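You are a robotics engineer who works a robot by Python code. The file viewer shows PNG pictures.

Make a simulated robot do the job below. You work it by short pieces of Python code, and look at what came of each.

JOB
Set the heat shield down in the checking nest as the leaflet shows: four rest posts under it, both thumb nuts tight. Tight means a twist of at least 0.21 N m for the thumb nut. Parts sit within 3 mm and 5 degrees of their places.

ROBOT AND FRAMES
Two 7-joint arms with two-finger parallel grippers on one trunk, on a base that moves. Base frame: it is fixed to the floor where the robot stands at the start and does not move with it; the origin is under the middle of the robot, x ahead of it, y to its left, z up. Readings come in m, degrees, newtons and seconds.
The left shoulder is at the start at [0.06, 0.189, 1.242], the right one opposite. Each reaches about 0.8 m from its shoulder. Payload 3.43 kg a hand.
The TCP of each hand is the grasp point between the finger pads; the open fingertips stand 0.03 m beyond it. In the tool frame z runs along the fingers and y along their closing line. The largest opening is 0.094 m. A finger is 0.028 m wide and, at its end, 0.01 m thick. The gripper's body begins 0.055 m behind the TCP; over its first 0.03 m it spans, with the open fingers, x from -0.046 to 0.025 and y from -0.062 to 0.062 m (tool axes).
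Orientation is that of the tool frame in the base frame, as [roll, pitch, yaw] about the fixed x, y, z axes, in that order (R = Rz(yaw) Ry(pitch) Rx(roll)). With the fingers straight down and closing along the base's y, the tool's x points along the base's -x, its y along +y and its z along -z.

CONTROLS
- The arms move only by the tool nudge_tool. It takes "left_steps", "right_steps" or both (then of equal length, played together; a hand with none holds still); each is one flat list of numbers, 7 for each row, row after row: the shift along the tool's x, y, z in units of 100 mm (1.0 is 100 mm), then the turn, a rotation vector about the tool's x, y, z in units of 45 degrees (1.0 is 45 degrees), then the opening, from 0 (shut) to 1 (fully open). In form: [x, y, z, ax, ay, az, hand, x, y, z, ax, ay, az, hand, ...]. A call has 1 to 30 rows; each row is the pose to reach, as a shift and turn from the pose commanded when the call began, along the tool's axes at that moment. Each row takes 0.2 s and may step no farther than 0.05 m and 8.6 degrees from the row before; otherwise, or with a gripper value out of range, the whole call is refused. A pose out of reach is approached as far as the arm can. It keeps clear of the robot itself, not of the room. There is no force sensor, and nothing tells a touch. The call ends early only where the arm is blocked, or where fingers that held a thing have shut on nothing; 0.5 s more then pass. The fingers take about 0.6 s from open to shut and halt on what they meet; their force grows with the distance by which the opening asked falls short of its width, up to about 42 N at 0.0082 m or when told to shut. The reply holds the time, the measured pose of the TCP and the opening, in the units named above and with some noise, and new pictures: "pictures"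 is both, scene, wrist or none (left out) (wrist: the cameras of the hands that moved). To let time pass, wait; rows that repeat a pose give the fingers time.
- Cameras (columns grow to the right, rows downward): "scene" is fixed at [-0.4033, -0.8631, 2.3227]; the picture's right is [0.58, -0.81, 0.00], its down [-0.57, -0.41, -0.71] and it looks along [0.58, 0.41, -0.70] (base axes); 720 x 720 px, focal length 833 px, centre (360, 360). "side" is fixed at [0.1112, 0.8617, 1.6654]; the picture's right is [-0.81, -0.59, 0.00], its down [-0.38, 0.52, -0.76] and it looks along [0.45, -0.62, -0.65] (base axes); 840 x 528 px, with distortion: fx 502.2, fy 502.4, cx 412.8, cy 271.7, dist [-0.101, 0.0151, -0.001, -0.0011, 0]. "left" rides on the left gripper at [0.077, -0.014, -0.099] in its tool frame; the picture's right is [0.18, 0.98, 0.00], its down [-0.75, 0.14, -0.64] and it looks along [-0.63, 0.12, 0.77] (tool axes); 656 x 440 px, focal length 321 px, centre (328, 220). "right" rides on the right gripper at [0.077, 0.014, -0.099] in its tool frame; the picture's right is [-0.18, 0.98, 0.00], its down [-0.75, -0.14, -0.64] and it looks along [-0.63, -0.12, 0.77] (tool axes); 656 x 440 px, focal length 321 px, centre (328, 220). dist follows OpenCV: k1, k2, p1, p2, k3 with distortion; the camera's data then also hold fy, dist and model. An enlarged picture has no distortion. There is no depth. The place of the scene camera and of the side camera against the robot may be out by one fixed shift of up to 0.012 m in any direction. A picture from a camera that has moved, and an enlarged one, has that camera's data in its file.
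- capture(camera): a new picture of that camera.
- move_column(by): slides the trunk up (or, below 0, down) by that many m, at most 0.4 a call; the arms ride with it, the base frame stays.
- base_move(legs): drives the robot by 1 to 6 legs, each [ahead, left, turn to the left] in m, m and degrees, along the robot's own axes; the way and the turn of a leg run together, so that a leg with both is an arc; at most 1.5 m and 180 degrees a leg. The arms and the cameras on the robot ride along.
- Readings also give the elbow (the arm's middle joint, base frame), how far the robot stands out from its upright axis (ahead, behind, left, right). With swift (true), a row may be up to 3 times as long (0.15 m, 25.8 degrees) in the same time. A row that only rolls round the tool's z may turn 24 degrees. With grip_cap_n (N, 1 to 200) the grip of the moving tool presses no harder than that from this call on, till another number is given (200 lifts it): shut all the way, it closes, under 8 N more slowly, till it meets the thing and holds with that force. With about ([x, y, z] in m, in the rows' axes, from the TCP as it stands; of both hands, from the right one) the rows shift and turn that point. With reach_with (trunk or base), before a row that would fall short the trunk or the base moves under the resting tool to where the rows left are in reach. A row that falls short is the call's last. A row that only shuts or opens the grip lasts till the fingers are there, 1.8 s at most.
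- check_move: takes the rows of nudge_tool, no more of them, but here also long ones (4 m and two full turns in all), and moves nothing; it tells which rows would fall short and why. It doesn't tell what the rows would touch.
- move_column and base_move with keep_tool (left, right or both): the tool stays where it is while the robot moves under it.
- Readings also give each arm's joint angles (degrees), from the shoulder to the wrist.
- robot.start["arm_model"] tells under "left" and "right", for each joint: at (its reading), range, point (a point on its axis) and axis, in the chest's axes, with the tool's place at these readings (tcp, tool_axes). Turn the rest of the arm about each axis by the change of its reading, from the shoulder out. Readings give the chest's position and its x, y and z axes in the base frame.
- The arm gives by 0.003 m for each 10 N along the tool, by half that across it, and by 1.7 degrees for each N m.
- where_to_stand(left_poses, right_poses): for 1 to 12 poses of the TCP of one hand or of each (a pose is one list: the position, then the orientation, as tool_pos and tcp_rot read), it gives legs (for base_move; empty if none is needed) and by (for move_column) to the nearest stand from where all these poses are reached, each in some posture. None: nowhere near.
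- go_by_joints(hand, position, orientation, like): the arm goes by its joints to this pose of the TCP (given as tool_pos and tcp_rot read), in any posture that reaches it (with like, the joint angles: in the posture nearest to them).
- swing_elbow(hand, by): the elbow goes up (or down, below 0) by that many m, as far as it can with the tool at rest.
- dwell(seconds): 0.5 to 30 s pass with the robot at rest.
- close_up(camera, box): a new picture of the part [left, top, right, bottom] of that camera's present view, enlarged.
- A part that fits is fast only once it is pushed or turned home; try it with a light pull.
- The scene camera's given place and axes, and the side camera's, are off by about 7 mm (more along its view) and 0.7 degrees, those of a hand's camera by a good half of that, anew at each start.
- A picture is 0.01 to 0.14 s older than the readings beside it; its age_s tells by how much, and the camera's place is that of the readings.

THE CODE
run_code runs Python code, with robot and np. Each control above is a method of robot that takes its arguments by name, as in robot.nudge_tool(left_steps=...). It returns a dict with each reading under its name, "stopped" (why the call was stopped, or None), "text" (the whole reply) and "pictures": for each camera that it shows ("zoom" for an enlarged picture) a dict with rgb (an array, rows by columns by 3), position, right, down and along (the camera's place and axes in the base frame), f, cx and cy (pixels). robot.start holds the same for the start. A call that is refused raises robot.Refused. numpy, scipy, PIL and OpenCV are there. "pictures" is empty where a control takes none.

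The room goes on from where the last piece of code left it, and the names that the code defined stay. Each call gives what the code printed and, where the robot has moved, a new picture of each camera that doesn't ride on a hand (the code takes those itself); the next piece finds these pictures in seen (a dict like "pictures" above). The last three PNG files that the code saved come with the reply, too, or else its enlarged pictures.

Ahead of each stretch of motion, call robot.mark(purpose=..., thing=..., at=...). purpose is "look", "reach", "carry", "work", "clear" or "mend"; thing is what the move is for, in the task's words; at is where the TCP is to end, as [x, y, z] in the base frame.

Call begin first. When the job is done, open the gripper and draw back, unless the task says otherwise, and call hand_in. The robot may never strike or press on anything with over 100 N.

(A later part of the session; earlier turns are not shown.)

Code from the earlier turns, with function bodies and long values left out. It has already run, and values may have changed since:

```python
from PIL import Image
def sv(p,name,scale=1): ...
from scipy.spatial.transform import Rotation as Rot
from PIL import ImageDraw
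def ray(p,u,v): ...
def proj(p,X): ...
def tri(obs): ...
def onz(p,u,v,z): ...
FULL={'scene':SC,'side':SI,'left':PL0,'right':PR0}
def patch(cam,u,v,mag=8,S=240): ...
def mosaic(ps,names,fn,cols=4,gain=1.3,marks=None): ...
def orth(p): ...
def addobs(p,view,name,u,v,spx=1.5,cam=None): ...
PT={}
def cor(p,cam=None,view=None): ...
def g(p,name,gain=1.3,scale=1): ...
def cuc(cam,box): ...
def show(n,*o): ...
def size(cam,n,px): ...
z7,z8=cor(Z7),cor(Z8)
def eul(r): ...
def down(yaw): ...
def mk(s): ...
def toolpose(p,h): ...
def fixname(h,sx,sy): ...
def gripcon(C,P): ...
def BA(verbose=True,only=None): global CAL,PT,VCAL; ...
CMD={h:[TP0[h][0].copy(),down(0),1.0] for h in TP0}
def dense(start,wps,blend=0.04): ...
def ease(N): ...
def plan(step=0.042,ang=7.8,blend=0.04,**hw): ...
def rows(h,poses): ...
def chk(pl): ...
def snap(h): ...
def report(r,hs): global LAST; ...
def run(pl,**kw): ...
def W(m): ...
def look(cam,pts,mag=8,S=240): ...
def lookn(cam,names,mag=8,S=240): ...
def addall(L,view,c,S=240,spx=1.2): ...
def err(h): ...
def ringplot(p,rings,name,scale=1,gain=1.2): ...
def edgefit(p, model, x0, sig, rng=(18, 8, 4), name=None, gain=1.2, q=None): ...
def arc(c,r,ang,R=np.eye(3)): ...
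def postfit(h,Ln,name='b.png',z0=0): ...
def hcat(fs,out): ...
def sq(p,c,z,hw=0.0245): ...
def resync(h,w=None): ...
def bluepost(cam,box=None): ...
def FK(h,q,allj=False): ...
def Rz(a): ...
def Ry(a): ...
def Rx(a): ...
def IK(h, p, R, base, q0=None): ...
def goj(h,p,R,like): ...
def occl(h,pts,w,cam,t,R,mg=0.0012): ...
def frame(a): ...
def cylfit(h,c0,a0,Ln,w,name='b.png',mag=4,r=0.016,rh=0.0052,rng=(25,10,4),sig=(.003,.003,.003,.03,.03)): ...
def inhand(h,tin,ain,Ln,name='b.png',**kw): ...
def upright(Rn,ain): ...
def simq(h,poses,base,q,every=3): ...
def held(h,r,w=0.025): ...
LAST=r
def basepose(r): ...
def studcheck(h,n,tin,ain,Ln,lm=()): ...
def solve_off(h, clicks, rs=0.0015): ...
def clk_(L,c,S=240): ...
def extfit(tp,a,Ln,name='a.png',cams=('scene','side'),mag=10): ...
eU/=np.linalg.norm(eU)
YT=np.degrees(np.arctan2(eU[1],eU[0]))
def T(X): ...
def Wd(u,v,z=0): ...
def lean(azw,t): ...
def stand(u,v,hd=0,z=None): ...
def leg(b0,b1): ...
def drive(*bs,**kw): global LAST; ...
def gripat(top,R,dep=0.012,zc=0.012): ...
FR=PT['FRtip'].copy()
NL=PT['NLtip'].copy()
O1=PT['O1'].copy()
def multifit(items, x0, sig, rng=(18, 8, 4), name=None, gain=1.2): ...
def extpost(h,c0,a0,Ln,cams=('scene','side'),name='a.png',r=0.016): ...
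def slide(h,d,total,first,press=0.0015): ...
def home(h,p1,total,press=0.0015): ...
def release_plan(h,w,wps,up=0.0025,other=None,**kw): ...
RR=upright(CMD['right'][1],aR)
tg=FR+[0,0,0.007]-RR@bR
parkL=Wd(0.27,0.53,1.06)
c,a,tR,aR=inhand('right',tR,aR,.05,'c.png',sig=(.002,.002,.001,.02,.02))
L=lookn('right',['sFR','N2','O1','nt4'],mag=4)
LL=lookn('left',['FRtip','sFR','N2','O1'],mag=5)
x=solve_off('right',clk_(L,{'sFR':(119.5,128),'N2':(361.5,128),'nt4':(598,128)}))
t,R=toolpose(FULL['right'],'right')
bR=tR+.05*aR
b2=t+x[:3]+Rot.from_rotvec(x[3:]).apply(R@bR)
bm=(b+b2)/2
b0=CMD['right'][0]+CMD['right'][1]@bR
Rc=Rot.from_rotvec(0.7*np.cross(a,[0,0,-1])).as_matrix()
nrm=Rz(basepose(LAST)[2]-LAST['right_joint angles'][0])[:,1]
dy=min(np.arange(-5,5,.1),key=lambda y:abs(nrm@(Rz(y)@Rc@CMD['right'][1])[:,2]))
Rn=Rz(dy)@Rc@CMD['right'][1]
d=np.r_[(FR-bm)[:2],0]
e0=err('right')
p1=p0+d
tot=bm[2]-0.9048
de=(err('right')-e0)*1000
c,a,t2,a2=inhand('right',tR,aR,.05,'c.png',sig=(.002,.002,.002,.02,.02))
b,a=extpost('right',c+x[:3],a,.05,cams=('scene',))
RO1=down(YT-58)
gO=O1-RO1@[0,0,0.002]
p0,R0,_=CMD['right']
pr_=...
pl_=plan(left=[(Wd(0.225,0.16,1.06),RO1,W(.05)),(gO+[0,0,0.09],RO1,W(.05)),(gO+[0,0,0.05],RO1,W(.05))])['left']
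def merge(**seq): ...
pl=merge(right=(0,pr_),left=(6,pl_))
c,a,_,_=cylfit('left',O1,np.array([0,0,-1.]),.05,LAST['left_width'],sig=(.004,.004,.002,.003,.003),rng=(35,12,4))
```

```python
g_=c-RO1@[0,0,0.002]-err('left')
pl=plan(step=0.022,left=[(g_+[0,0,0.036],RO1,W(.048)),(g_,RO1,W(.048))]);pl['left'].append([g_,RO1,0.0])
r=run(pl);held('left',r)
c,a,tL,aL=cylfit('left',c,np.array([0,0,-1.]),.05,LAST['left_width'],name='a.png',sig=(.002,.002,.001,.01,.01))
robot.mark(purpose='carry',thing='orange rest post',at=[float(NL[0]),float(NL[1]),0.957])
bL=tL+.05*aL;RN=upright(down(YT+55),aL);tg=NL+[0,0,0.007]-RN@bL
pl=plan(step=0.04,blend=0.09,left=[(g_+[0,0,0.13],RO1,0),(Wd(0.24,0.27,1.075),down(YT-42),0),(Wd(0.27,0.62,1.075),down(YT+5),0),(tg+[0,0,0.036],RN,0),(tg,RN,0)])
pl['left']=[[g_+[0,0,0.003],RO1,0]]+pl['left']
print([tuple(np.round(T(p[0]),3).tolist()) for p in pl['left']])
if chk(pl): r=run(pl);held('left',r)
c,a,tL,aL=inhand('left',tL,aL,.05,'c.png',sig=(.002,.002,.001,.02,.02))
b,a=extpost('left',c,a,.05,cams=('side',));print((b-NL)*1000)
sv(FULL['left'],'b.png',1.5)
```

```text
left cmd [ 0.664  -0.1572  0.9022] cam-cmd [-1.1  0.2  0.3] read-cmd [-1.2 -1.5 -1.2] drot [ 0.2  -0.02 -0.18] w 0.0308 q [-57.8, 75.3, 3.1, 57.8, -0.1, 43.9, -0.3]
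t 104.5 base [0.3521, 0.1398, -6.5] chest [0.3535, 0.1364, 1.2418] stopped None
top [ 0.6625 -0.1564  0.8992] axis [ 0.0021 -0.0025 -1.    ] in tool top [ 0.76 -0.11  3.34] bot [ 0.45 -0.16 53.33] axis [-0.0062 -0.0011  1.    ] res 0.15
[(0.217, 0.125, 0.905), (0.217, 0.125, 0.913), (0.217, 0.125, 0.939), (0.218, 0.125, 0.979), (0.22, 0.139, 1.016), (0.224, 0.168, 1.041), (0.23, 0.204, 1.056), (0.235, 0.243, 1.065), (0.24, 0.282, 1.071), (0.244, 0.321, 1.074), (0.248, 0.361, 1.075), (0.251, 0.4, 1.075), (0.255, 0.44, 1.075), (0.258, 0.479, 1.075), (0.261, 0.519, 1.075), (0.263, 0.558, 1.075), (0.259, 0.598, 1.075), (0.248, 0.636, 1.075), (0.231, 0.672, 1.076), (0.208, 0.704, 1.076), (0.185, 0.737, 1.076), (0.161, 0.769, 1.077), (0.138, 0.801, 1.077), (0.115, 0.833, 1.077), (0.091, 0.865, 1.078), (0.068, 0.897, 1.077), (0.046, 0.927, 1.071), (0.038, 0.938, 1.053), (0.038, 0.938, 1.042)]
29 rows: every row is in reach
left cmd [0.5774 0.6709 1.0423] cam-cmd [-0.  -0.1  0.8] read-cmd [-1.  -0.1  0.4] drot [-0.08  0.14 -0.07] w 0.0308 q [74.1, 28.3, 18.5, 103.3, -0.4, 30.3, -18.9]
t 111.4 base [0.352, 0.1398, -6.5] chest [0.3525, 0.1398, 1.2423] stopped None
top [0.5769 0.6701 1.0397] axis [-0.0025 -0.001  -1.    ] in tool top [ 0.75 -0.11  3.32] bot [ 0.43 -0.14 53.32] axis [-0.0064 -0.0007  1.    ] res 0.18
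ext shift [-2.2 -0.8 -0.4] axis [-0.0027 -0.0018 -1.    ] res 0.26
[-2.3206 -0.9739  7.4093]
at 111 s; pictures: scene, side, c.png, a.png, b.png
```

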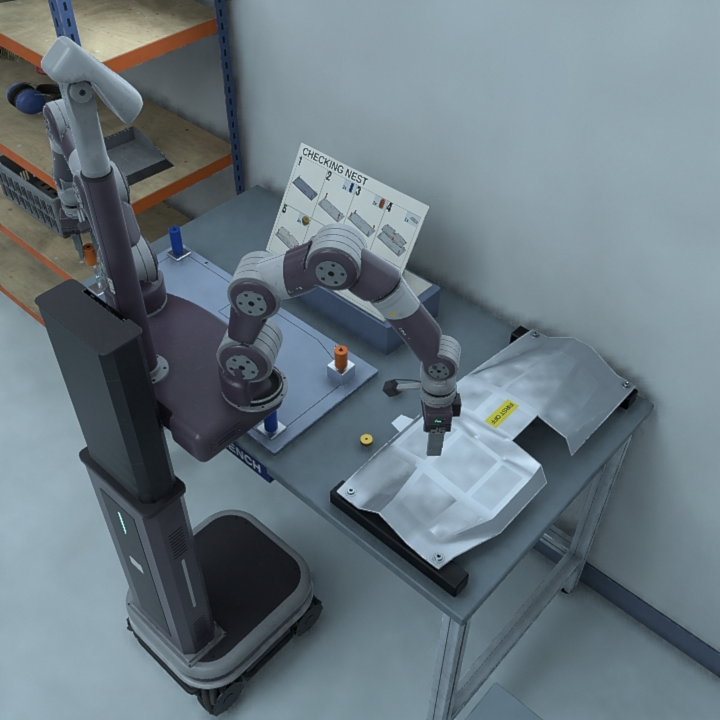

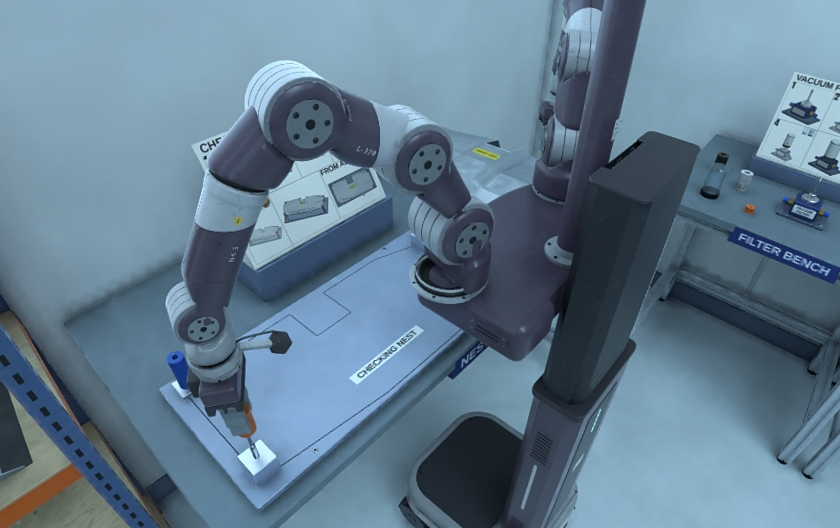

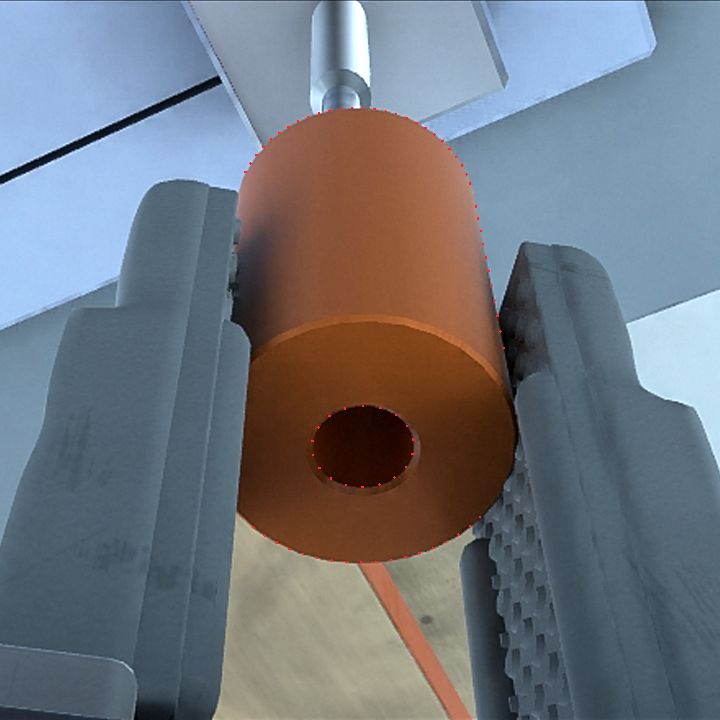

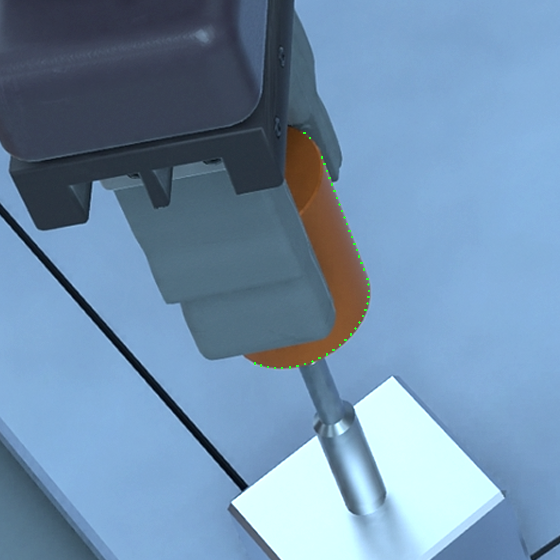

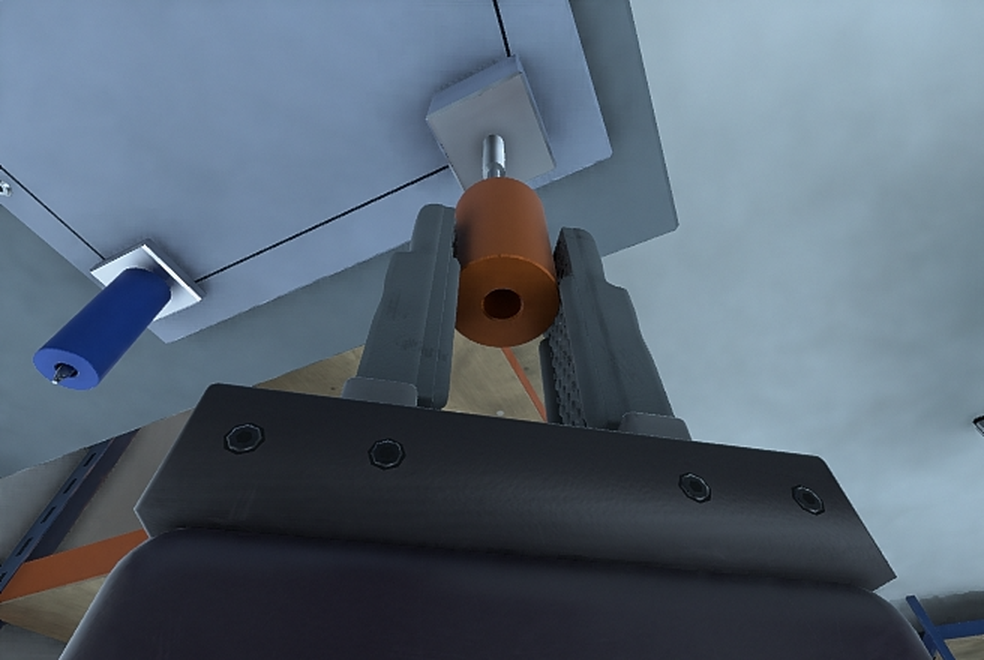

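```python
tot=b[2]-0.905;sh=b-(c+a*.05)
p1,e0,de=slide('left',NL-b+[0.0002,-0.0002,0],tot,0.04)
c,a,t2,a2=inhand('left',tL,aL,.05,'c.png',sig=(.002,.002,.002,.02,.02))
assert abs(de[2])<2 and np.linalg.norm(t2-tL)<0.0015
b,a=extpost('left',c+sh,a,.05,cams=('side',));print((b-NL)*1000)
assert np.linalg.norm((b-NL)[:2])<0.0015
r=home('left',p1+np.r_[(NL-b)[:2]*.7,0],tot)
c,a,t2,a2=inhand('left',tL,aL,.05,'c.png',sig=(.002,.002,.002,.02,.02))
b,a=extpost('left',c+sh,a,.05,cams=('side',));print((b-NL)*1000,b)
```

```text
left cmd [0.5799 0.6717 1.0023] cam-cmd [-0.7 -0.4  0.2] read-cmd [ 0.9  0.7 -1.6] drot [ 0.06  0.09 -0.09] w 0.0308 q [73.9, 33.5, 20.8, 100.9, -0.4, 25.1, -18.6]
t 113.4 base [0.3521, 0.1398, -6.5] chest [0.3526, 0.1401, 1.2423] stopped None
give [-0.7157 -0.2474 -0.6065]
top [0.5787 0.6707 0.9991] axis [-0.0012  0.0012 -1.    ] in tool top [ 0.72 -0.1   3.37] bot [ 0.4  -0.15 53.37] axis [-0.0065 -0.0011  1.    ] res 0.2
ext shift [ 1.4  0.4 -0.1] axis [-0.0016 -0.0004 -1.    ] res 0.24
[  0.9774   0.0989 -33.3846]
left cmd [0.5792 0.6716 0.9564] cam-cmd [ 0.1 -0.7  2. ] read-cmd [-0.4  0.1  1. ] drot [ 0.18 -0.11 -0.15] w 0.0308 q [74.0, 39.6, 23.2, 97.6, -0.3, 19.8, -18.8]
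t 114.9 base [0.3521, 0.1398, -6.5] chest [0.3511, 0.1388, 1.2417] stopped None
top [0.5788 0.6699 0.9554] axis [ 0.0037  0.0076 -1.    ] in tool top [ 1.08 -0.18  3.04] bot [ 0.55 -0.16 53.03] axis [-0.0107  0.0005  0.9999] res 0.26
ext shift [ 3.4 -0.7  0.2] axis [ 0.0035 -0.0062 -1.    ] res 0.57
[  3.2349  -1.3794 -76.7573] [0.5802 0.6689 0.9052]
at 115 s; pictures: scene, side, c.png, a.png
```

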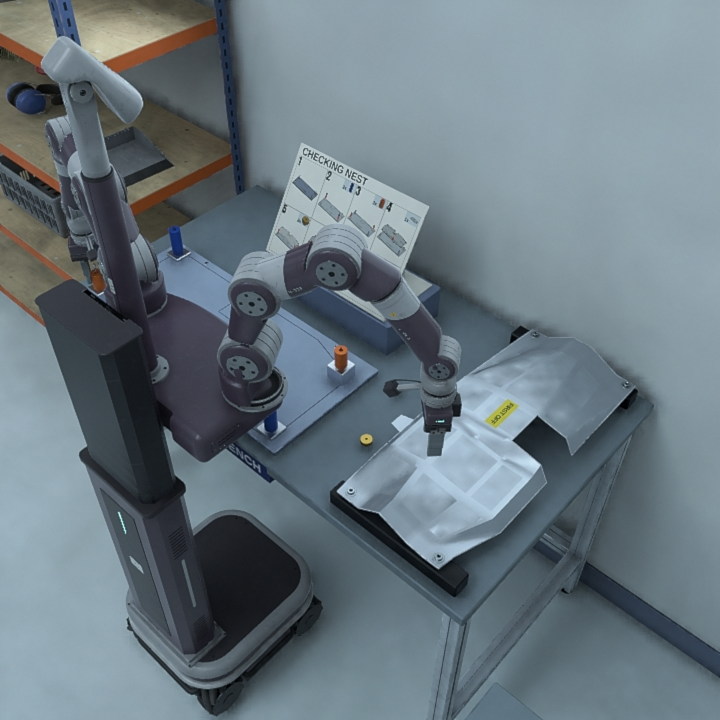

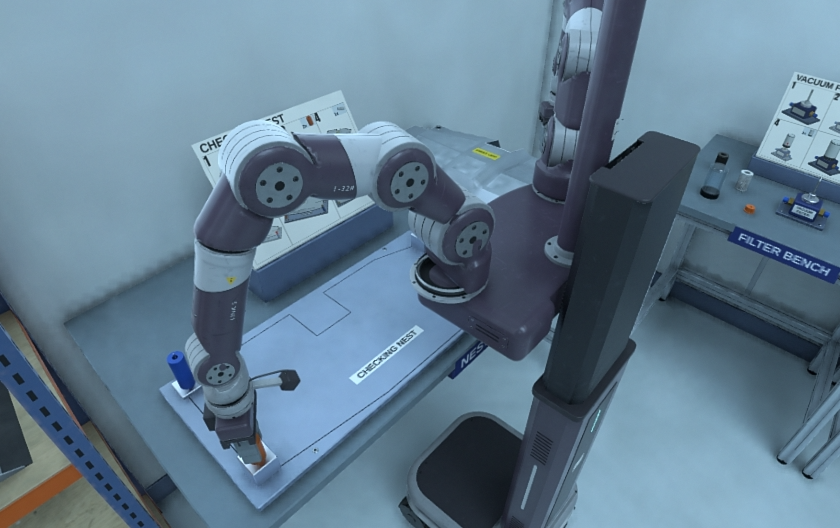

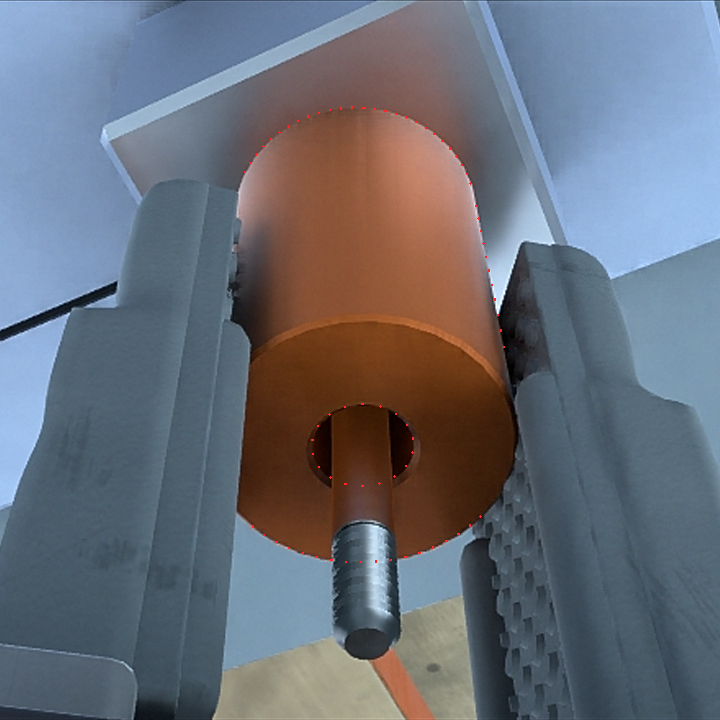

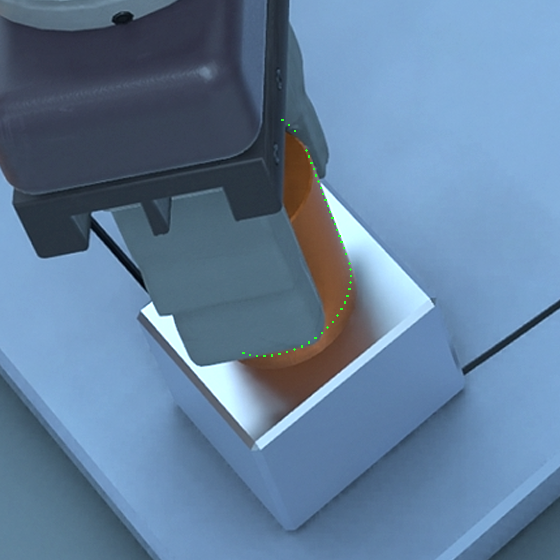

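```python
Zd=cuc('side',[440,300,700,528]);g(Zd,'a.png',2.2,1.5)
Ze=cuc('scene',[70,430,340,720]);g(Ze,'b.png',2.2,1.5)
BPd=basepose(LAST);print(BPd)
for n in ('bNL','bNR','bFL','bFR','N1','N2','NRtip','FRtip','NLtip','FLtip'): print(n,T(PT[n]))
pl_=cor(snap('left'))
sc=cor(snap('scene'))
for n,uv in [('table FR',(655,403)),('table NR',(463,619)),('table NL',(53,298)),('table FL',(258,186))]: print(n,T(onz(sc,*uv,0.85)))
for uv in [(640,655),(700,690),(590,600)]: print('skirting',T(onz(sc,*uv,0.0)))
Zf=cuc('scene',[520,520,720,720]);g(Zf,'c.png',1.5)
```

```text
(0.34960975, 0.1389701, -6.511669176786605, 1.2417)
bNL [0.     0.     0.9086]
bNR [ 0.0002 -0.2339  0.9086]
bFL [ 0.6675 -0.0134  0.9086]
bFR [ 0.6667 -0.2702  0.9086]
N1 [0.1495 0.09   0.8695]
N2 [0.3169 0.1447 0.8695]
NRtip [0.0243 0.2696 0.9821]
FRtip [0.2574 0.2696 0.9641]
NLtip [0.0374 0.9371 0.9819]
FLtip [0.2934 0.9364 0.9641]
table FR [ 0.7138 -0.3347  0.85  ]
table NR [-0.0456 -0.3349  0.85  ]
table NL [-0.0462  1.0556  0.85  ]
table FL [0.7014 1.0495 0.85  ]
skirting [ 0.627  -0.5738  0.    ]
skirting [ 0.6487 -0.7517  0.    ]
skirting [ 0.6823 -0.372   0.    ]
at 115 s; pictures: a.png, b.png, c.png
```

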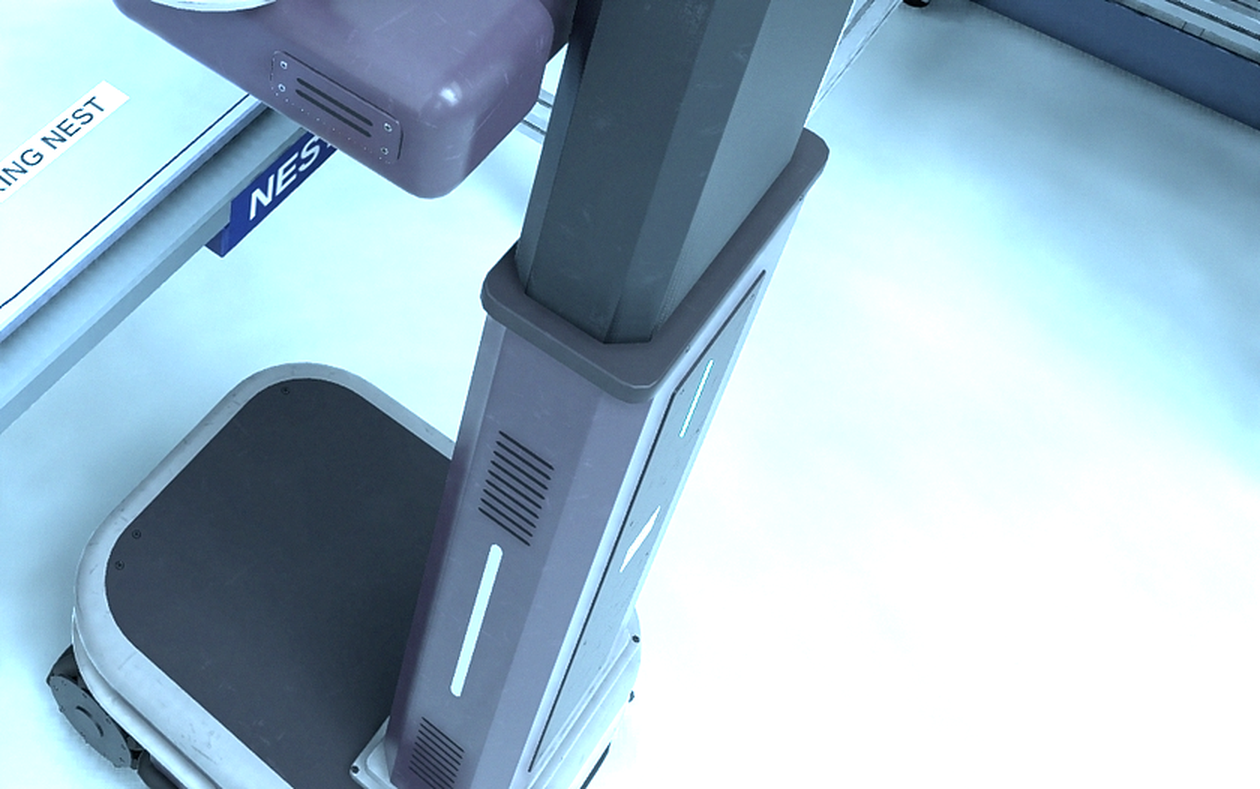

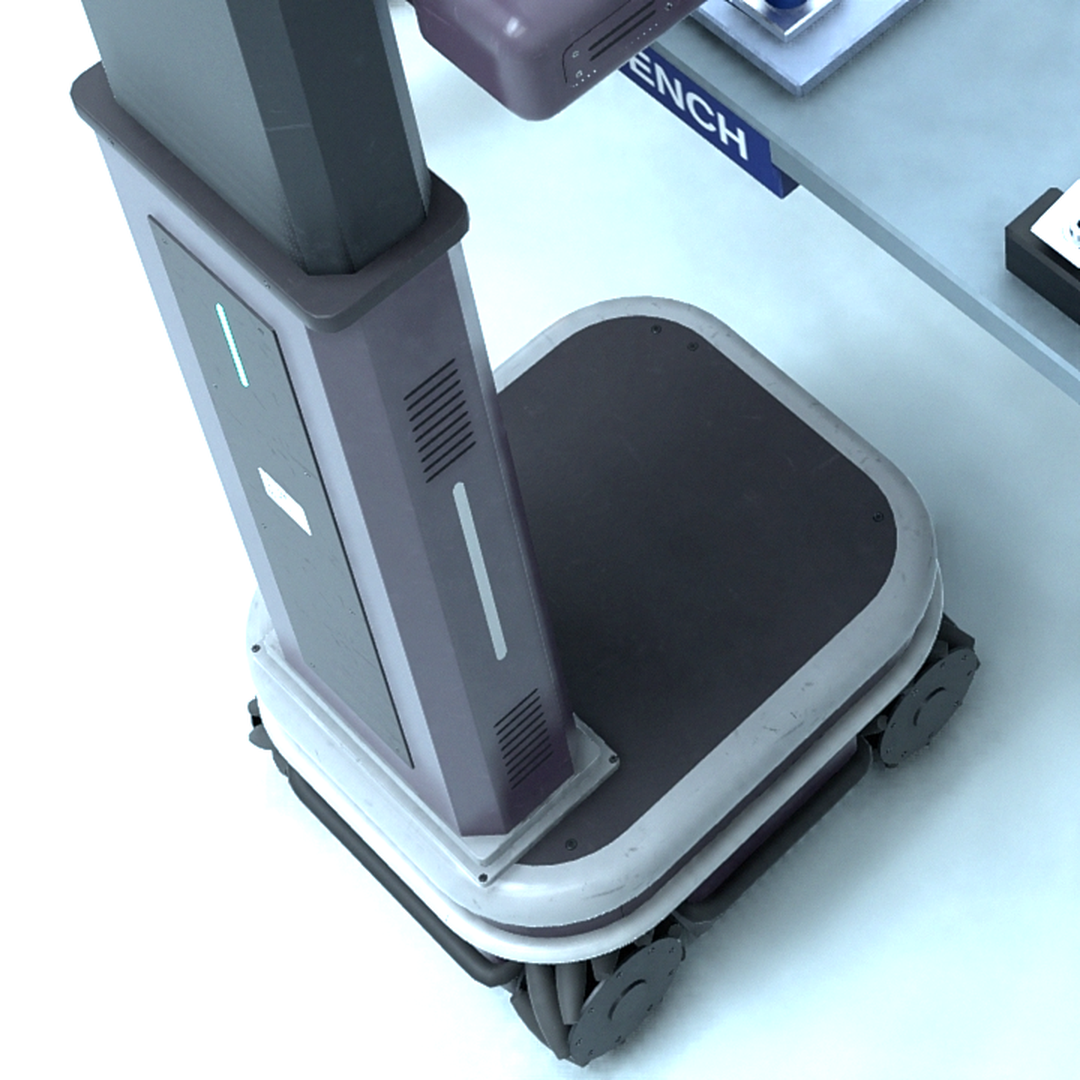

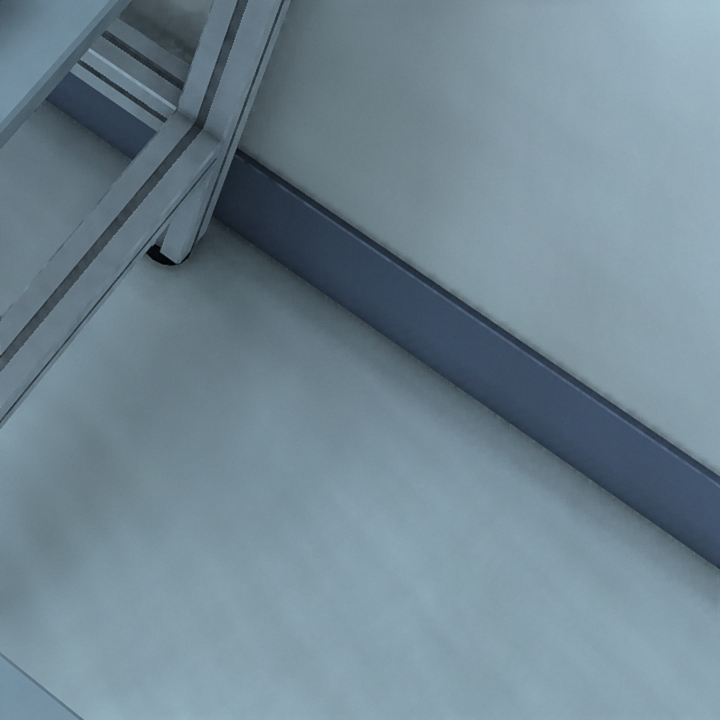

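```python
zf=cor(Zf)
for uv in[(215,216),(450,383),(719,568)]: print('skirt',T(onz(zf,*uv,0)))
def torobot(p,bp):
    q=dict(cor(p));Rb=Rz(bp[2]).T;q['position']=Rb@(q['position']-[bp[0],bp[1],0])
    for k_ in('right','down','along'): q[k_]=Rb@q[k_]
    return q
zd,ze=torobot(Zd,BPd),torobot(Ze,BPd)
for uv in[(482,292),(495,270),(516,243),(500,312),(640,388),(828,150)]: print('collar',uv,onz(zd,uv[0]/1.5,uv[1]/1.5,0.90))
for uv in[(468,215),(432,172),(325,316),(72,95)]: print('collar',uv,onz(ze,uv[0]/1.5,uv[1]/1.5,0.90))
for uv in[(460,835),(507,833),(574,773),(283,660)]: print('col foot',uv,onz(ze,uv[0]/1.5,uv[1]/1.5,0.262))
def ony(p,u,v,y): o,d=ray(p,u,v);return o+d*(y-o[1])/d[1]
for uv in[(930,708),(978,662),(630,1001)]: print('wheel',ony(ze,uv[0]/1.5,uv[1]/1.5,-0.24),onz(ze,uv[0]/1.5,uv[1]/1.5,0.076))
si=cor(snap('side'))
show('sign R bottom',(cor(Ze),783/1.5,197/1.5),(z8,330/1.5,165/1.5));show('sign L bottom',(sc,183,415),(z8,133/1.5,332/1.5))
for uv in [(60,0),(120,255),(220,10),(240,190)]: print('shelf?',uv,[T(onz(sc,*uv,z)) for z in(0.6,0.9,1.2)])
print('shelf foot',T(onz(sc,160,425,0)), 'leg',T(onz(sc,134,486,0)))
```

```text
skirt [ 0.7206 -0.3117  0.    ]
skirt [ 0.7182 -0.5403  0.    ]
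skirt [ 0.7205 -0.7773  0.    ]
collar (482, 292) [-0.0968  0.1197  0.9   ]
collar (495, 270) [-0.0939  0.1011  0.9   ]
collar (516, 243) [-0.0925  0.0756  0.9   ]
collar (500, 312) [-0.1119  0.1247  0.9   ]
collar (640, 388) [-0.1952  0.1164  0.9   ]
collar (828, 150) [-0.1983 -0.12    0.9   ]
collar (468, 215) [-0.0976 -0.1191  0.9   ]
collar (432, 172) [-0.0922 -0.0804  0.9   ]
collar (325, 316) [-0.1942 -0.1146  0.9   ]
collar (72, 95) [-0.1987  0.118   0.9   ]
col foot (460, 835) [-0.2002 -0.0961  0.262 ]
col foot (507, 833) [-0.1772 -0.1191  0.262 ]
col foot (574, 773) [-0.1166 -0.1195  0.262 ]
col foot (283, 660) [-0.202   0.1026  0.262 ]
wheel [ 0.1151 -0.24    0.1863] [ 0.1537 -0.1963  0.076 ]
wheel [ 0.1664 -0.24    0.1855] [ 0.2073 -0.1966  0.076 ]
wheel [-0.1811 -0.24    0.1836] [-0.1583 -0.1974  0.076 ]
sign R bottom [ 0.411  -0.0388  0.7775] [-0.0473  0.2139  0.7775] [6.7, 6.7]
sign L bottom [0.4448 0.2605 0.7906] [-0.0475  0.5151  0.7906] [1.6, 1.6]
shelf? (60, 0) [array([1.4251, 3.3575, 0.6   ]), array([1.0455, 2.6531, 0.9   ]), array([0.666 , 1.9486, 1.2   ])]
shelf? (120, 255) [array([0.3516, 1.3794, 0.6   ]), array([0.1581, 1.0178, 0.9   ]), array([-0.0354,  0.6563,  1.2   ])]
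shelf? (220, 10) [array([1.9064, 2.663 , 0.6   ]), array([1.4434, 2.0789, 0.9   ]), array([0.9804, 1.4948, 1.2   ])]
shelf? (240, 190) [array([0.8858, 1.3751, 0.6   ]), array([0.5997, 1.0143, 0.9   ]), array([0.3136, 0.6535, 1.2   ])]
shelf foot [0.2298 1.1651 0.    ] leg [-0.0023  1.0113  0.    ]
at 115 s; pictures: none, as the robot has not moved
```

```python
bFL=PT['bFL'].copy();bNR=PT['bNR'].copy()
def collar_tcp(top,R,xo=0.0):
    # collar axis crosses the fingertip plane at tool x=xo; lowest fingertip corner is 6 mm under the collar's top
    s=abs(R[2,0]);dep=0.006-(0.0137-xo)*s
    return top-[0,0,dep]-R@[xo,0,0.0301]
def b2t(bp,pts): return np.array([T(np.r_[bp[:2],0]+Rz(bp[2])@np.r_[p,0])[:2] for p in pts])
COL=[(-.093,.12),(-.093,-.12),(-.202,.12),(-.202,-.12)]
for hd,uc,vc in[(-48,-0.090,0.02),(-52,-0.100,0.012),(-56,-0.110,0.005),(-60,-0.120,0.0)]:
    P=stand(uc,vc,hd,1.242);sh=b2t(P,[(0.06,0.189)])[0];azl=np.degrees(np.arctan2(T(bFL)[1]-sh[1],T(bFL)[0]-sh[0]))
    legr=Rz(P[2]).T@(Wd(0,-0.287)-np.r_[P[:2],0])
    print(hd,'col',round(-0.047-b2t(P,COL)[:,0].max(),3),'leg',legr[:2],'right in robot',(Rz(P[2]).T@(bNR-np.r_[P[:2],0]))[:2],'az',round(azl,1))
    for t_ in(5,6,8):
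        RLs=lean(YT+azl,t_);q,e=IK('left',collar_tcp(bFL,RLs,0.003),RLs,P,[43,80,5,40,0,50,0]);q2,e2=IK('left',collar_tcp(bFL,RLs,0.003)+[0,0,.025],RLs,P,q);print('  ',t_,np.round(q),round(e,2),np.round(q2),round(e2,2))
    RRs=down(YT+50);print('   R',*IK('right',collar_tcp(bNR,RRs),RRs,P,[-30,0,60,110,0,10,-70]))
```

```text
-48 col 0.016 leg [ 0.2884 -0.1385] right in robot [ 0.249  -0.1028] az -11.3
   5 [37. 83.  2. 36. -0. 55.  0.] 0.0 [37. 79. -0. 41. -0. 55.  0.] 0.0
   6 [37. 80.  3. 38. -0. 52.  0.] 0.0 [37. 76.  4. 41. -0. 53.  0.] 0.0
   8 [37. 77.  6. 42. -0. 47.  0.] 0.0 [37. 73.  6. 45. -0. 48.  0.] 0.0
   R [-24.2594   6.4658  68.1373 107.0624  -2.4784  -1.6415 -71.2647] 0.00016034700745159886
-52 col 0.016 leg [ 0.2972 -0.1053] right in robot [ 0.2555 -0.0724] az -9.2
   5 [43. 84.  0. 36. -0. 55.  0.] 0.0 [43. 81. -4. 43. -0. 55.  0.] 0.0
   6 [43. 81.  3. 38. -0. 52.  0.] 0.0 [43. 77.  4. 41. -0. 53.  0.] 0.0
   8 [43. 77.  6. 42. -0. 47.  0.] 0.0 [43. 73.  6. 44. -0. 48.  0.] 0.0
   R [-30.6184  12.6787  61.0146 107.3529  -4.1014  -1.0313 -67.2823] 0.0011334841099001354
-56 col 0.016 leg [ 0.3036 -0.0721] right in robot [ 0.2597 -0.0422] az -7.2
   5 [ 49.  90. -12.  42.  -0.  55.   0.] 0.35 [ 49.  86. -12.  47.  -0.  55.   0.] 0.82
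   6 [49. 82.  2. 36. -0. 54.  0.] 0.0 [49. 78.  3. 39. -0. 54.  0.] 0.0
   8 [49. 78.  5. 40. -0. 48.  0.] 0.0 [49. 74.  5. 43. -0. 49.  0.] 0.0
   R [-36.1614  11.1086  64.2173 100.5812   1.0626   4.1038 -70.8996] 8.298812598043738e-05
-60 col 0.016 leg [ 0.3085 -0.0396] right in robot [ 0.2627 -0.0128] az -5.4
   5 [ 55.  90. -12.  41.  -0.  55.   0.] 2.54 [ 55.  86. -12.  45.  -0.  55.   0.] 2.9
   6 [55. 87. -5. 37. -0. 55.  0.] 0.0 [ 55.  86. -12.  45.  -0.  55.   0.] 0.01
   8 [55. 80.  4. 38. -0. 50.  0.] 0.0 [55. 76.  4. 41. -0. 51.  0.] 0.0
   R [-40.8708  13.9642  61.7775  97.3926   0.6462   6.8701 -69.7718] 6.504454073920186e-05
at 115 s; pictures: none, as the robot has not moved
```

```python
P=stand(-0.108,0.012,-55,1.242);Q=stand(-0.285,0.50,0,1.242)
RLs=lean(YT-8,7);RRs=down(YT+50)
gL=collar_tcp(bFL,RLs,0.003);gR=collar_tcp(bNR,RRs)
OUT=np.array([Wd(u,v,0.9) for u,v in[(-.019,.022),(.13,.04),(.2,.04),(.205,.065),(.24,.065),(.245,.04),(.40,.04),(.682,.003),(.682,-.288),(.40,-.288),(.40,-.187),(.30,-.187),(.30,-.288),(.133,-.288),(.023,-.255),(-.019,-.249)]])
def fit2d(A,B):
    A=np.array(A)[:,:2];B=np.array(B)[:,:2];a=A-A.mean(0);b=B-B.mean(0);th=np.degrees(np.arctan2((a[:,0]*b[:,1]-a[:,1]*b[:,0]).sum(),(a*b).sum()))
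    R=Rz(th);t=np.r_[B.mean(0)-R[:2,:2]@A.mean(0),0];return th,t,(A@R[:2,:2].T+t[:2]-B)*1000
HOLES=['bNL','bNR','bFL','bFR'];STUDS=['NRtip','FRtip','NLtip','FLtip']
thF,tF,res=fit2d([PT[n] for n in HOLES],[PT[n] for n in STUDS]);print(thF,res)
def H(th,t): M=np.eye(4);M[:3,:3]=Rz(th);M[:3,3]=t;return M
def HB(b): return H(b[2],[b[0],b[1],0])
def ap(M,X): return np.array(X)@M[:3,:3].T+M[:3,3]
MF=H(thF,tF+[0,0,0.112]);MP_=HB(P)@np.linalg.inv(HB(Q))@MF
def interpM(M,f,fz,piv):
    th=np.degrees(np.arctan2(M[1,0],M[0,0]));d=ap(M,piv)-piv;return H(th*f,piv+d*[f,f,fz]-Rz(th*f)@piv)
piv=(gL+gR)/2
Ms=[interpM(MP_,f,min(1,0.2+f),piv) for f in np.linspace(0,1,16)]
ql,_=IK('left',gL,RLs,P,[43,80,5,40,0,50,0]);qr,_=IK('right',gR,RRs,P,[-30,0,60,110,0,10,-70])
simq('left',[[ap(M,gL),M[:3,:3]@RLs,0] for M in Ms],P,ql);simq('right',[[ap(M,gR),M[:3,:3]@RRs,0] for M in Ms],P,qr)
def arcs(bs,n=10):
    o=[]
    for a,b in zip(bs[:-1],bs[1:]):
        x,y,t=leg(a,b)
        for f in np.linspace(0,1,n):
            tt=np.radians(t*f)+1e-9;d=np.array([[np.sin(tt)/tt,-(1-np.cos(tt))/tt],[(1-np.cos(tt))/tt,np.sin(tt)/tt]])@[x*f,y*f];d=Rz(a[2])[:2,:2]@d;o.append((a[0]+d[0],a[1]+d[1],a[2]+t*f,a[3]))
    return o
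MID=stand(-0.42,0.16,-32,1.242)
def topview(polys,name):
    im=Image.new('RGB',(1100,900),'white');d=ImageDraw.Draw(im)
    def pg(p,c): p=[(650-v*500,430-u*500) for u,v in np.array(p)[:,:2]];d.line(p+p[:1],fill=c)
    for p in([(-.047,-.335),(.713,-.335),(.713,1.055),(-.047,1.055)],[(.42,.255),(.62,.255),(.62,.685),(.42,.685)],[(.732,-.9),(.732,1.3)],[(-.10,-.45),(-.10,-.9),(-1,-.9),(-1,-.45)],[(-.02,-.307),(.02,-.307),(.02,-.267),(-.02,-.267)]): pg(p,'black')
    for p,c in polys: pg(p,c)
    im.save(name)
BASE=[(.232,.2),(.232,-.2),(-.232,-.2),(-.232,.2)];COLP=[COL[i] for i in(0,1,3,2)]
polys=[([T(x) for x in ap(M,OUT)],'blue') for M in Ms[::3]]
for b_ in arcs([P,MID,Q],7):
    M=HB(b_)@np.linalg.inv(HB(Q))@MF;polys+=[([T(x) for x in ap(M,OUT)],'red'),(b2t(b_,BASE),'gray'),(b2t(b_,COLP),'green')]
topview(polys,'a.png')
hl=np.array([0.06+0.33*np.cos(np.radians(10)),0.189+0.33*np.sin(np.radians(10))]);hr=np.array([0.30,-0.10]);circ=lambda c,r:[c+r*np.array([np.cos(a),np.sin(a)]) for a in np.linspace(0,6.28,12)]
polys=[]
for b_ in arcs([basepose(LAST),P],9): polys+=[(b2t(b_,BASE),'gray'),(b2t(b_,COLP),'green'),(b2t(b_,circ(hl,.05)),'red'),(b2t(b_,circ(hr,.05)),'blue')]
topview(polys,'b.png')
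```

```text
90.02182274347854 [[-0.3875 -0.003 ]
 [ 0.3526  0.1594]
 [-0.3962 -0.0697]
 [ 0.4311 -0.0868]]
0 [47 77  4 41  0 52  0] 0.0
3 [47 61 12 58 -1 42  8] 0.0
6 [46 48 18 72 -3 36 17] 0.0
9 [45 37 22 84 -5 31 27] 0.0
12 [44 26 26 96 -8 27 38] 0.0
15 [ 41  17  31 105 -13  22  53] 0.0
0 [-34   6  63 104   1   7 -72] 0.0
3 [-19   6  58 102   0  14 -93] 0.0
6 [  -9   10   53   95    0   22 -110] 0.0
9 [  -2   16   46   86    0   32 -124] 0.0
12 [   2   24   39   75    0   42 -135] 0.0
15 [   5   37   32   62    0   50 -145] 0.0
at 115 s; pictures: a.png, b.png
```

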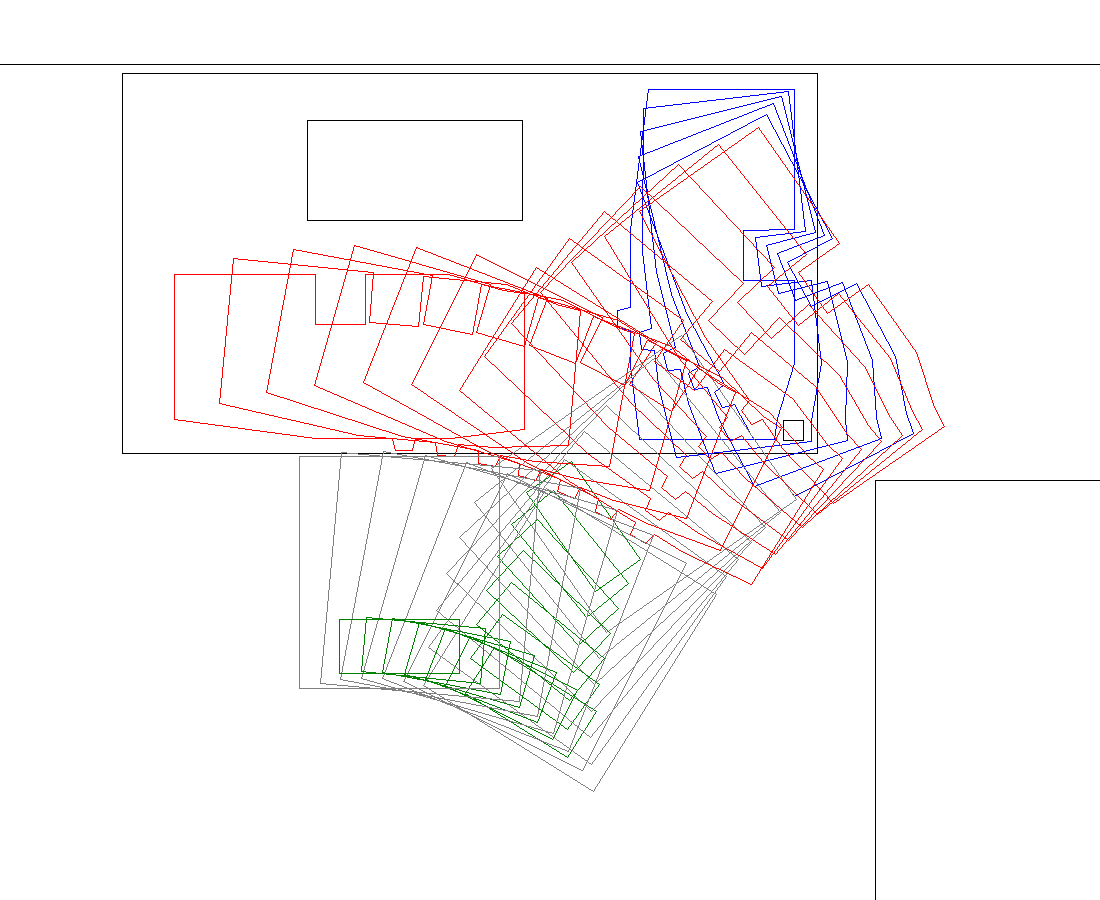

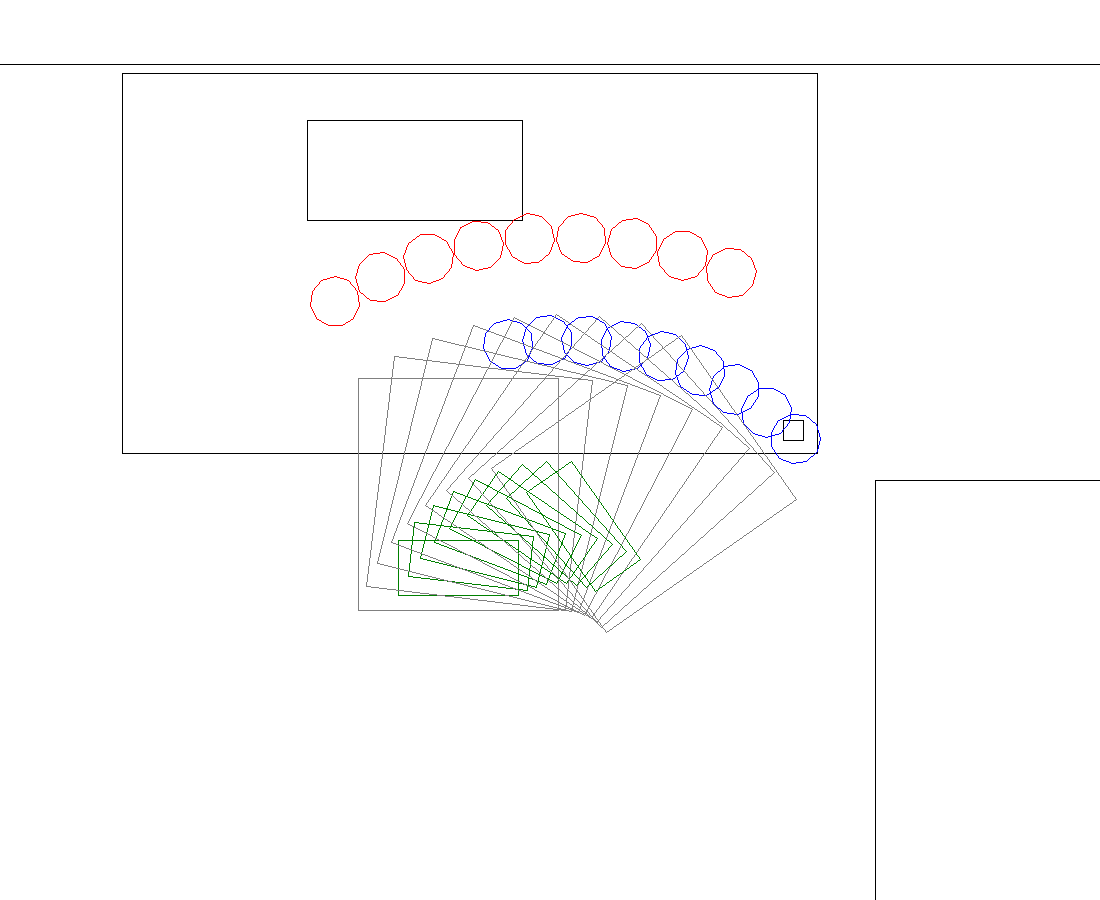

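```python
bp=basepose(LAST);MB=HB(bp)
hl=np.array([0.06+0.31*np.cos(np.radians(10)),0.189+0.31*np.sin(np.radians(10)),1.10]);hr=np.array([0.29,-0.06,1.06])
robot.mark(purpose='clear',thing='orange rest post',at=[float(x) for x in ap(MB,hl)])
p0,R0,_=CMD['left']
pl=release_plan('left',W(.05),[(p0+[0,0,0.10],R0,W(.05)),(Wd(0.17,0.80,1.10),down(YT+48),W(.05)),(ap(MB,hl),down(YT+40),W(.04))],up=0.0015,
   other={'right':[(ap(MB,[0.33,-0.28,1.07]),down(YT+30),W(.045)),(ap(MB,hr),down(YT+105),W(.04))]})
if chk(pl):
    r=run(pl)
    robot.mark(purpose='reach',thing='heat shield',at=[float(x) for x in gL])
    r=drive(P);print('column gap',-0.047-b2t(basepose(r),COL)[:,0].max())
sv(FULL['right'],'r_.png');sv(FULL['left'],'l_.png');hcat(['r_.png','l_.png'],'c.png')
ps=[look(c,[np.r_[PT[n][:2],.93]],mag=m,S=300)[0] for c,m in(('scene',5),('side',4)) for n in STUDS];mosaic(ps,STUDS*2,'a.png',4,1.1)
```

```text
24 rows: every row is in reach
left cmd [0.7401 0.3388 1.1   ] cam-cmd [-0.6 -0.3 -1.2] read-cmd [-0.5 -0.1 -0.2] drot [-0.16  0.15  0.23] w 0.0412 q [10.0, 9.6, 20.4, 118.5, 0.3, 31.5, 29.9]
right cmd [0.6309 0.0465 1.06  ] cam-cmd [ 2.2 -1.6 -0.7] read-cmd [ 2.  -0.8 -1.1] drot [ 0.06 -0.13  0.09] w 0.0397 q [-29.0, -2.6, 42.8, 116.7, 0.0, 22.9, -76.1]
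t 121.1 base [0.352, 0.1398, -6.5] chest [0.3527, 0.1398, 1.2413] stopped None
legs [[  0.196  -0.335 -54.983]] now u,v [-0.1077  0.0087  1.242 ] hd -54.89 stopped None w 0.0412 0.0397 t 124.4
column gap 0.016059730754046903
at 124 s; pictures: scene, side, c.png, a.png
```

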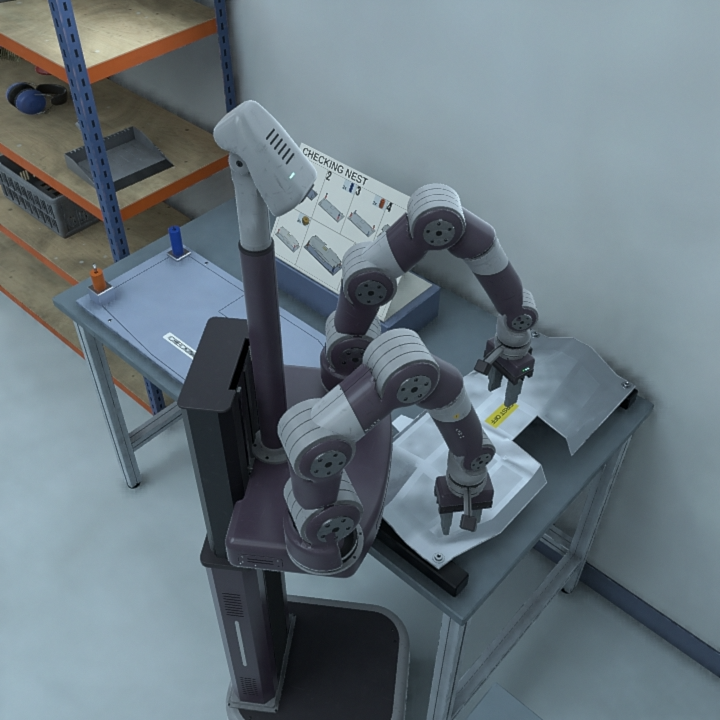

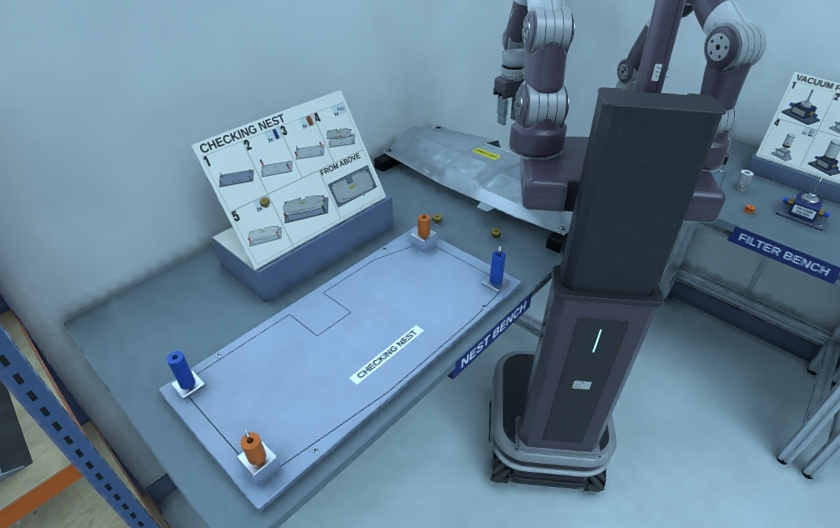

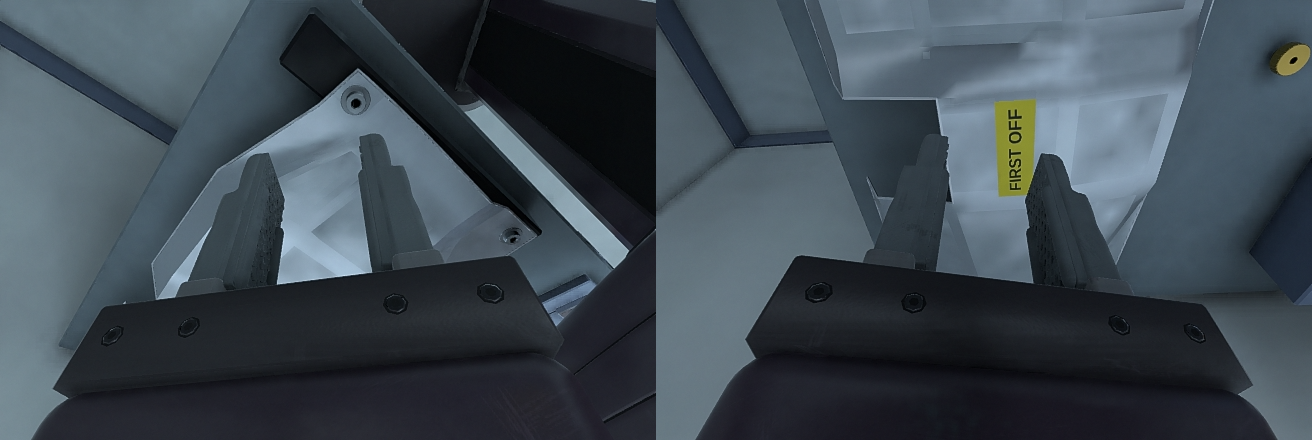

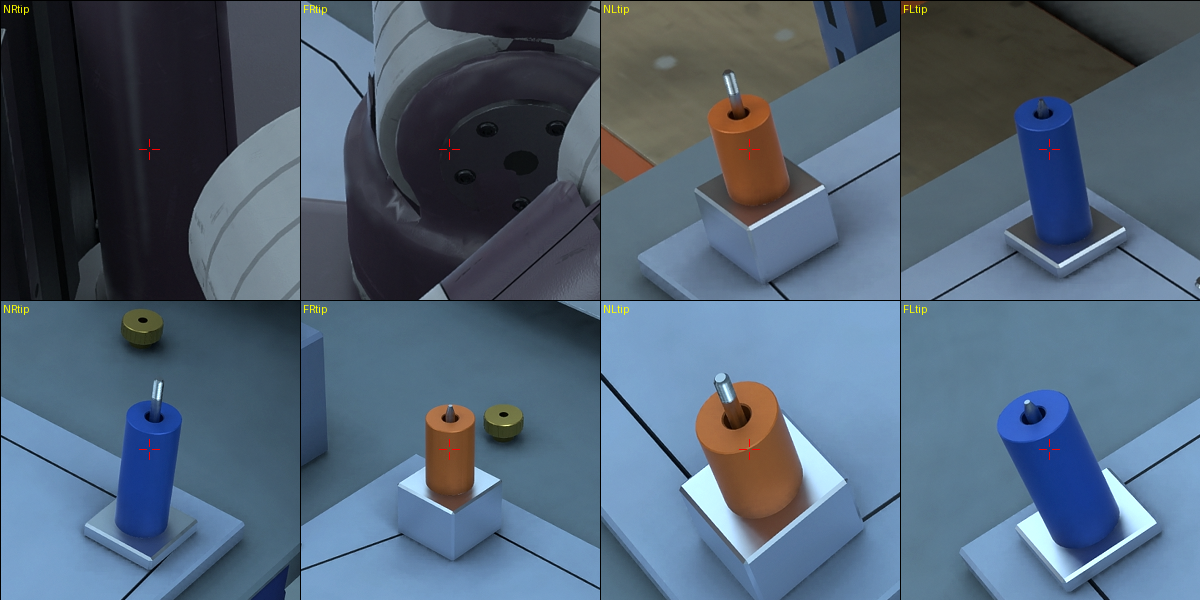

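```python
pl=plan(left=[(Wd(0.60,-0.02,1.02),RLs,W(.03)),(gL+[0,0,0.045]-0.004*eU,RLs,W(.028)),(gL+[0,0,0.018],RLs,W(.028))],right=[(gR+[0,0,0.06],RRs,W(.03)),(gR+[0,0,0.018],RRs,W(.028))])
if chk(pl): r=run(pl)
def collarview(h,X,mag=10,S=600):
    snap(h);return patch(h,*proj(cor(FULL[h]),X),mag=mag,S=S)
CV={h:collarview(h,X) for h,X in(('left',bFL),('right',bNR))}
for h,X in(('left',bFL),('right',bNR)): ringplot(CV[h],[(X,.0075),(X-[0,0,.006],.012)],h+'_.png',gain=1.0)
hcat(['left_.png','right_.png'],'a.png')
sv(FULL['right'],'r_.png');sv(FULL['left'],'l_.png');hcat(['l_.png','r_.png'],'c.png')
```

```text
13 rows: every row is in reach
left cmd [ 1.0949 -0.3453  0.9521] cam-cmd [-0.3  0.5  1.3] read-cmd [-1.2 -0.7  0.9] drot [-0.08 -0.06  0.  ] w 0.028 q [47.0, 76.4, 2.5, 43.8, 0.1, 50.2, -0.2]
right cmd [ 0.4076 -0.4891  0.9507] cam-cmd [-1.4 -0.6 -0.8] read-cmd [ 0.2 -2.3 -1.3] drot [-0.19  0.17  0.25] w 0.0273 q [-34.4, 11.0, 57.5, 108.2, -6.1, 3.2, -64.7]
t 128.4 base [0.3249, -0.2397, -61.3] chest [0.3313, -0.2369, 1.2401] stopped None
at 128 s; pictures: scene, side, a.png, c.png
```

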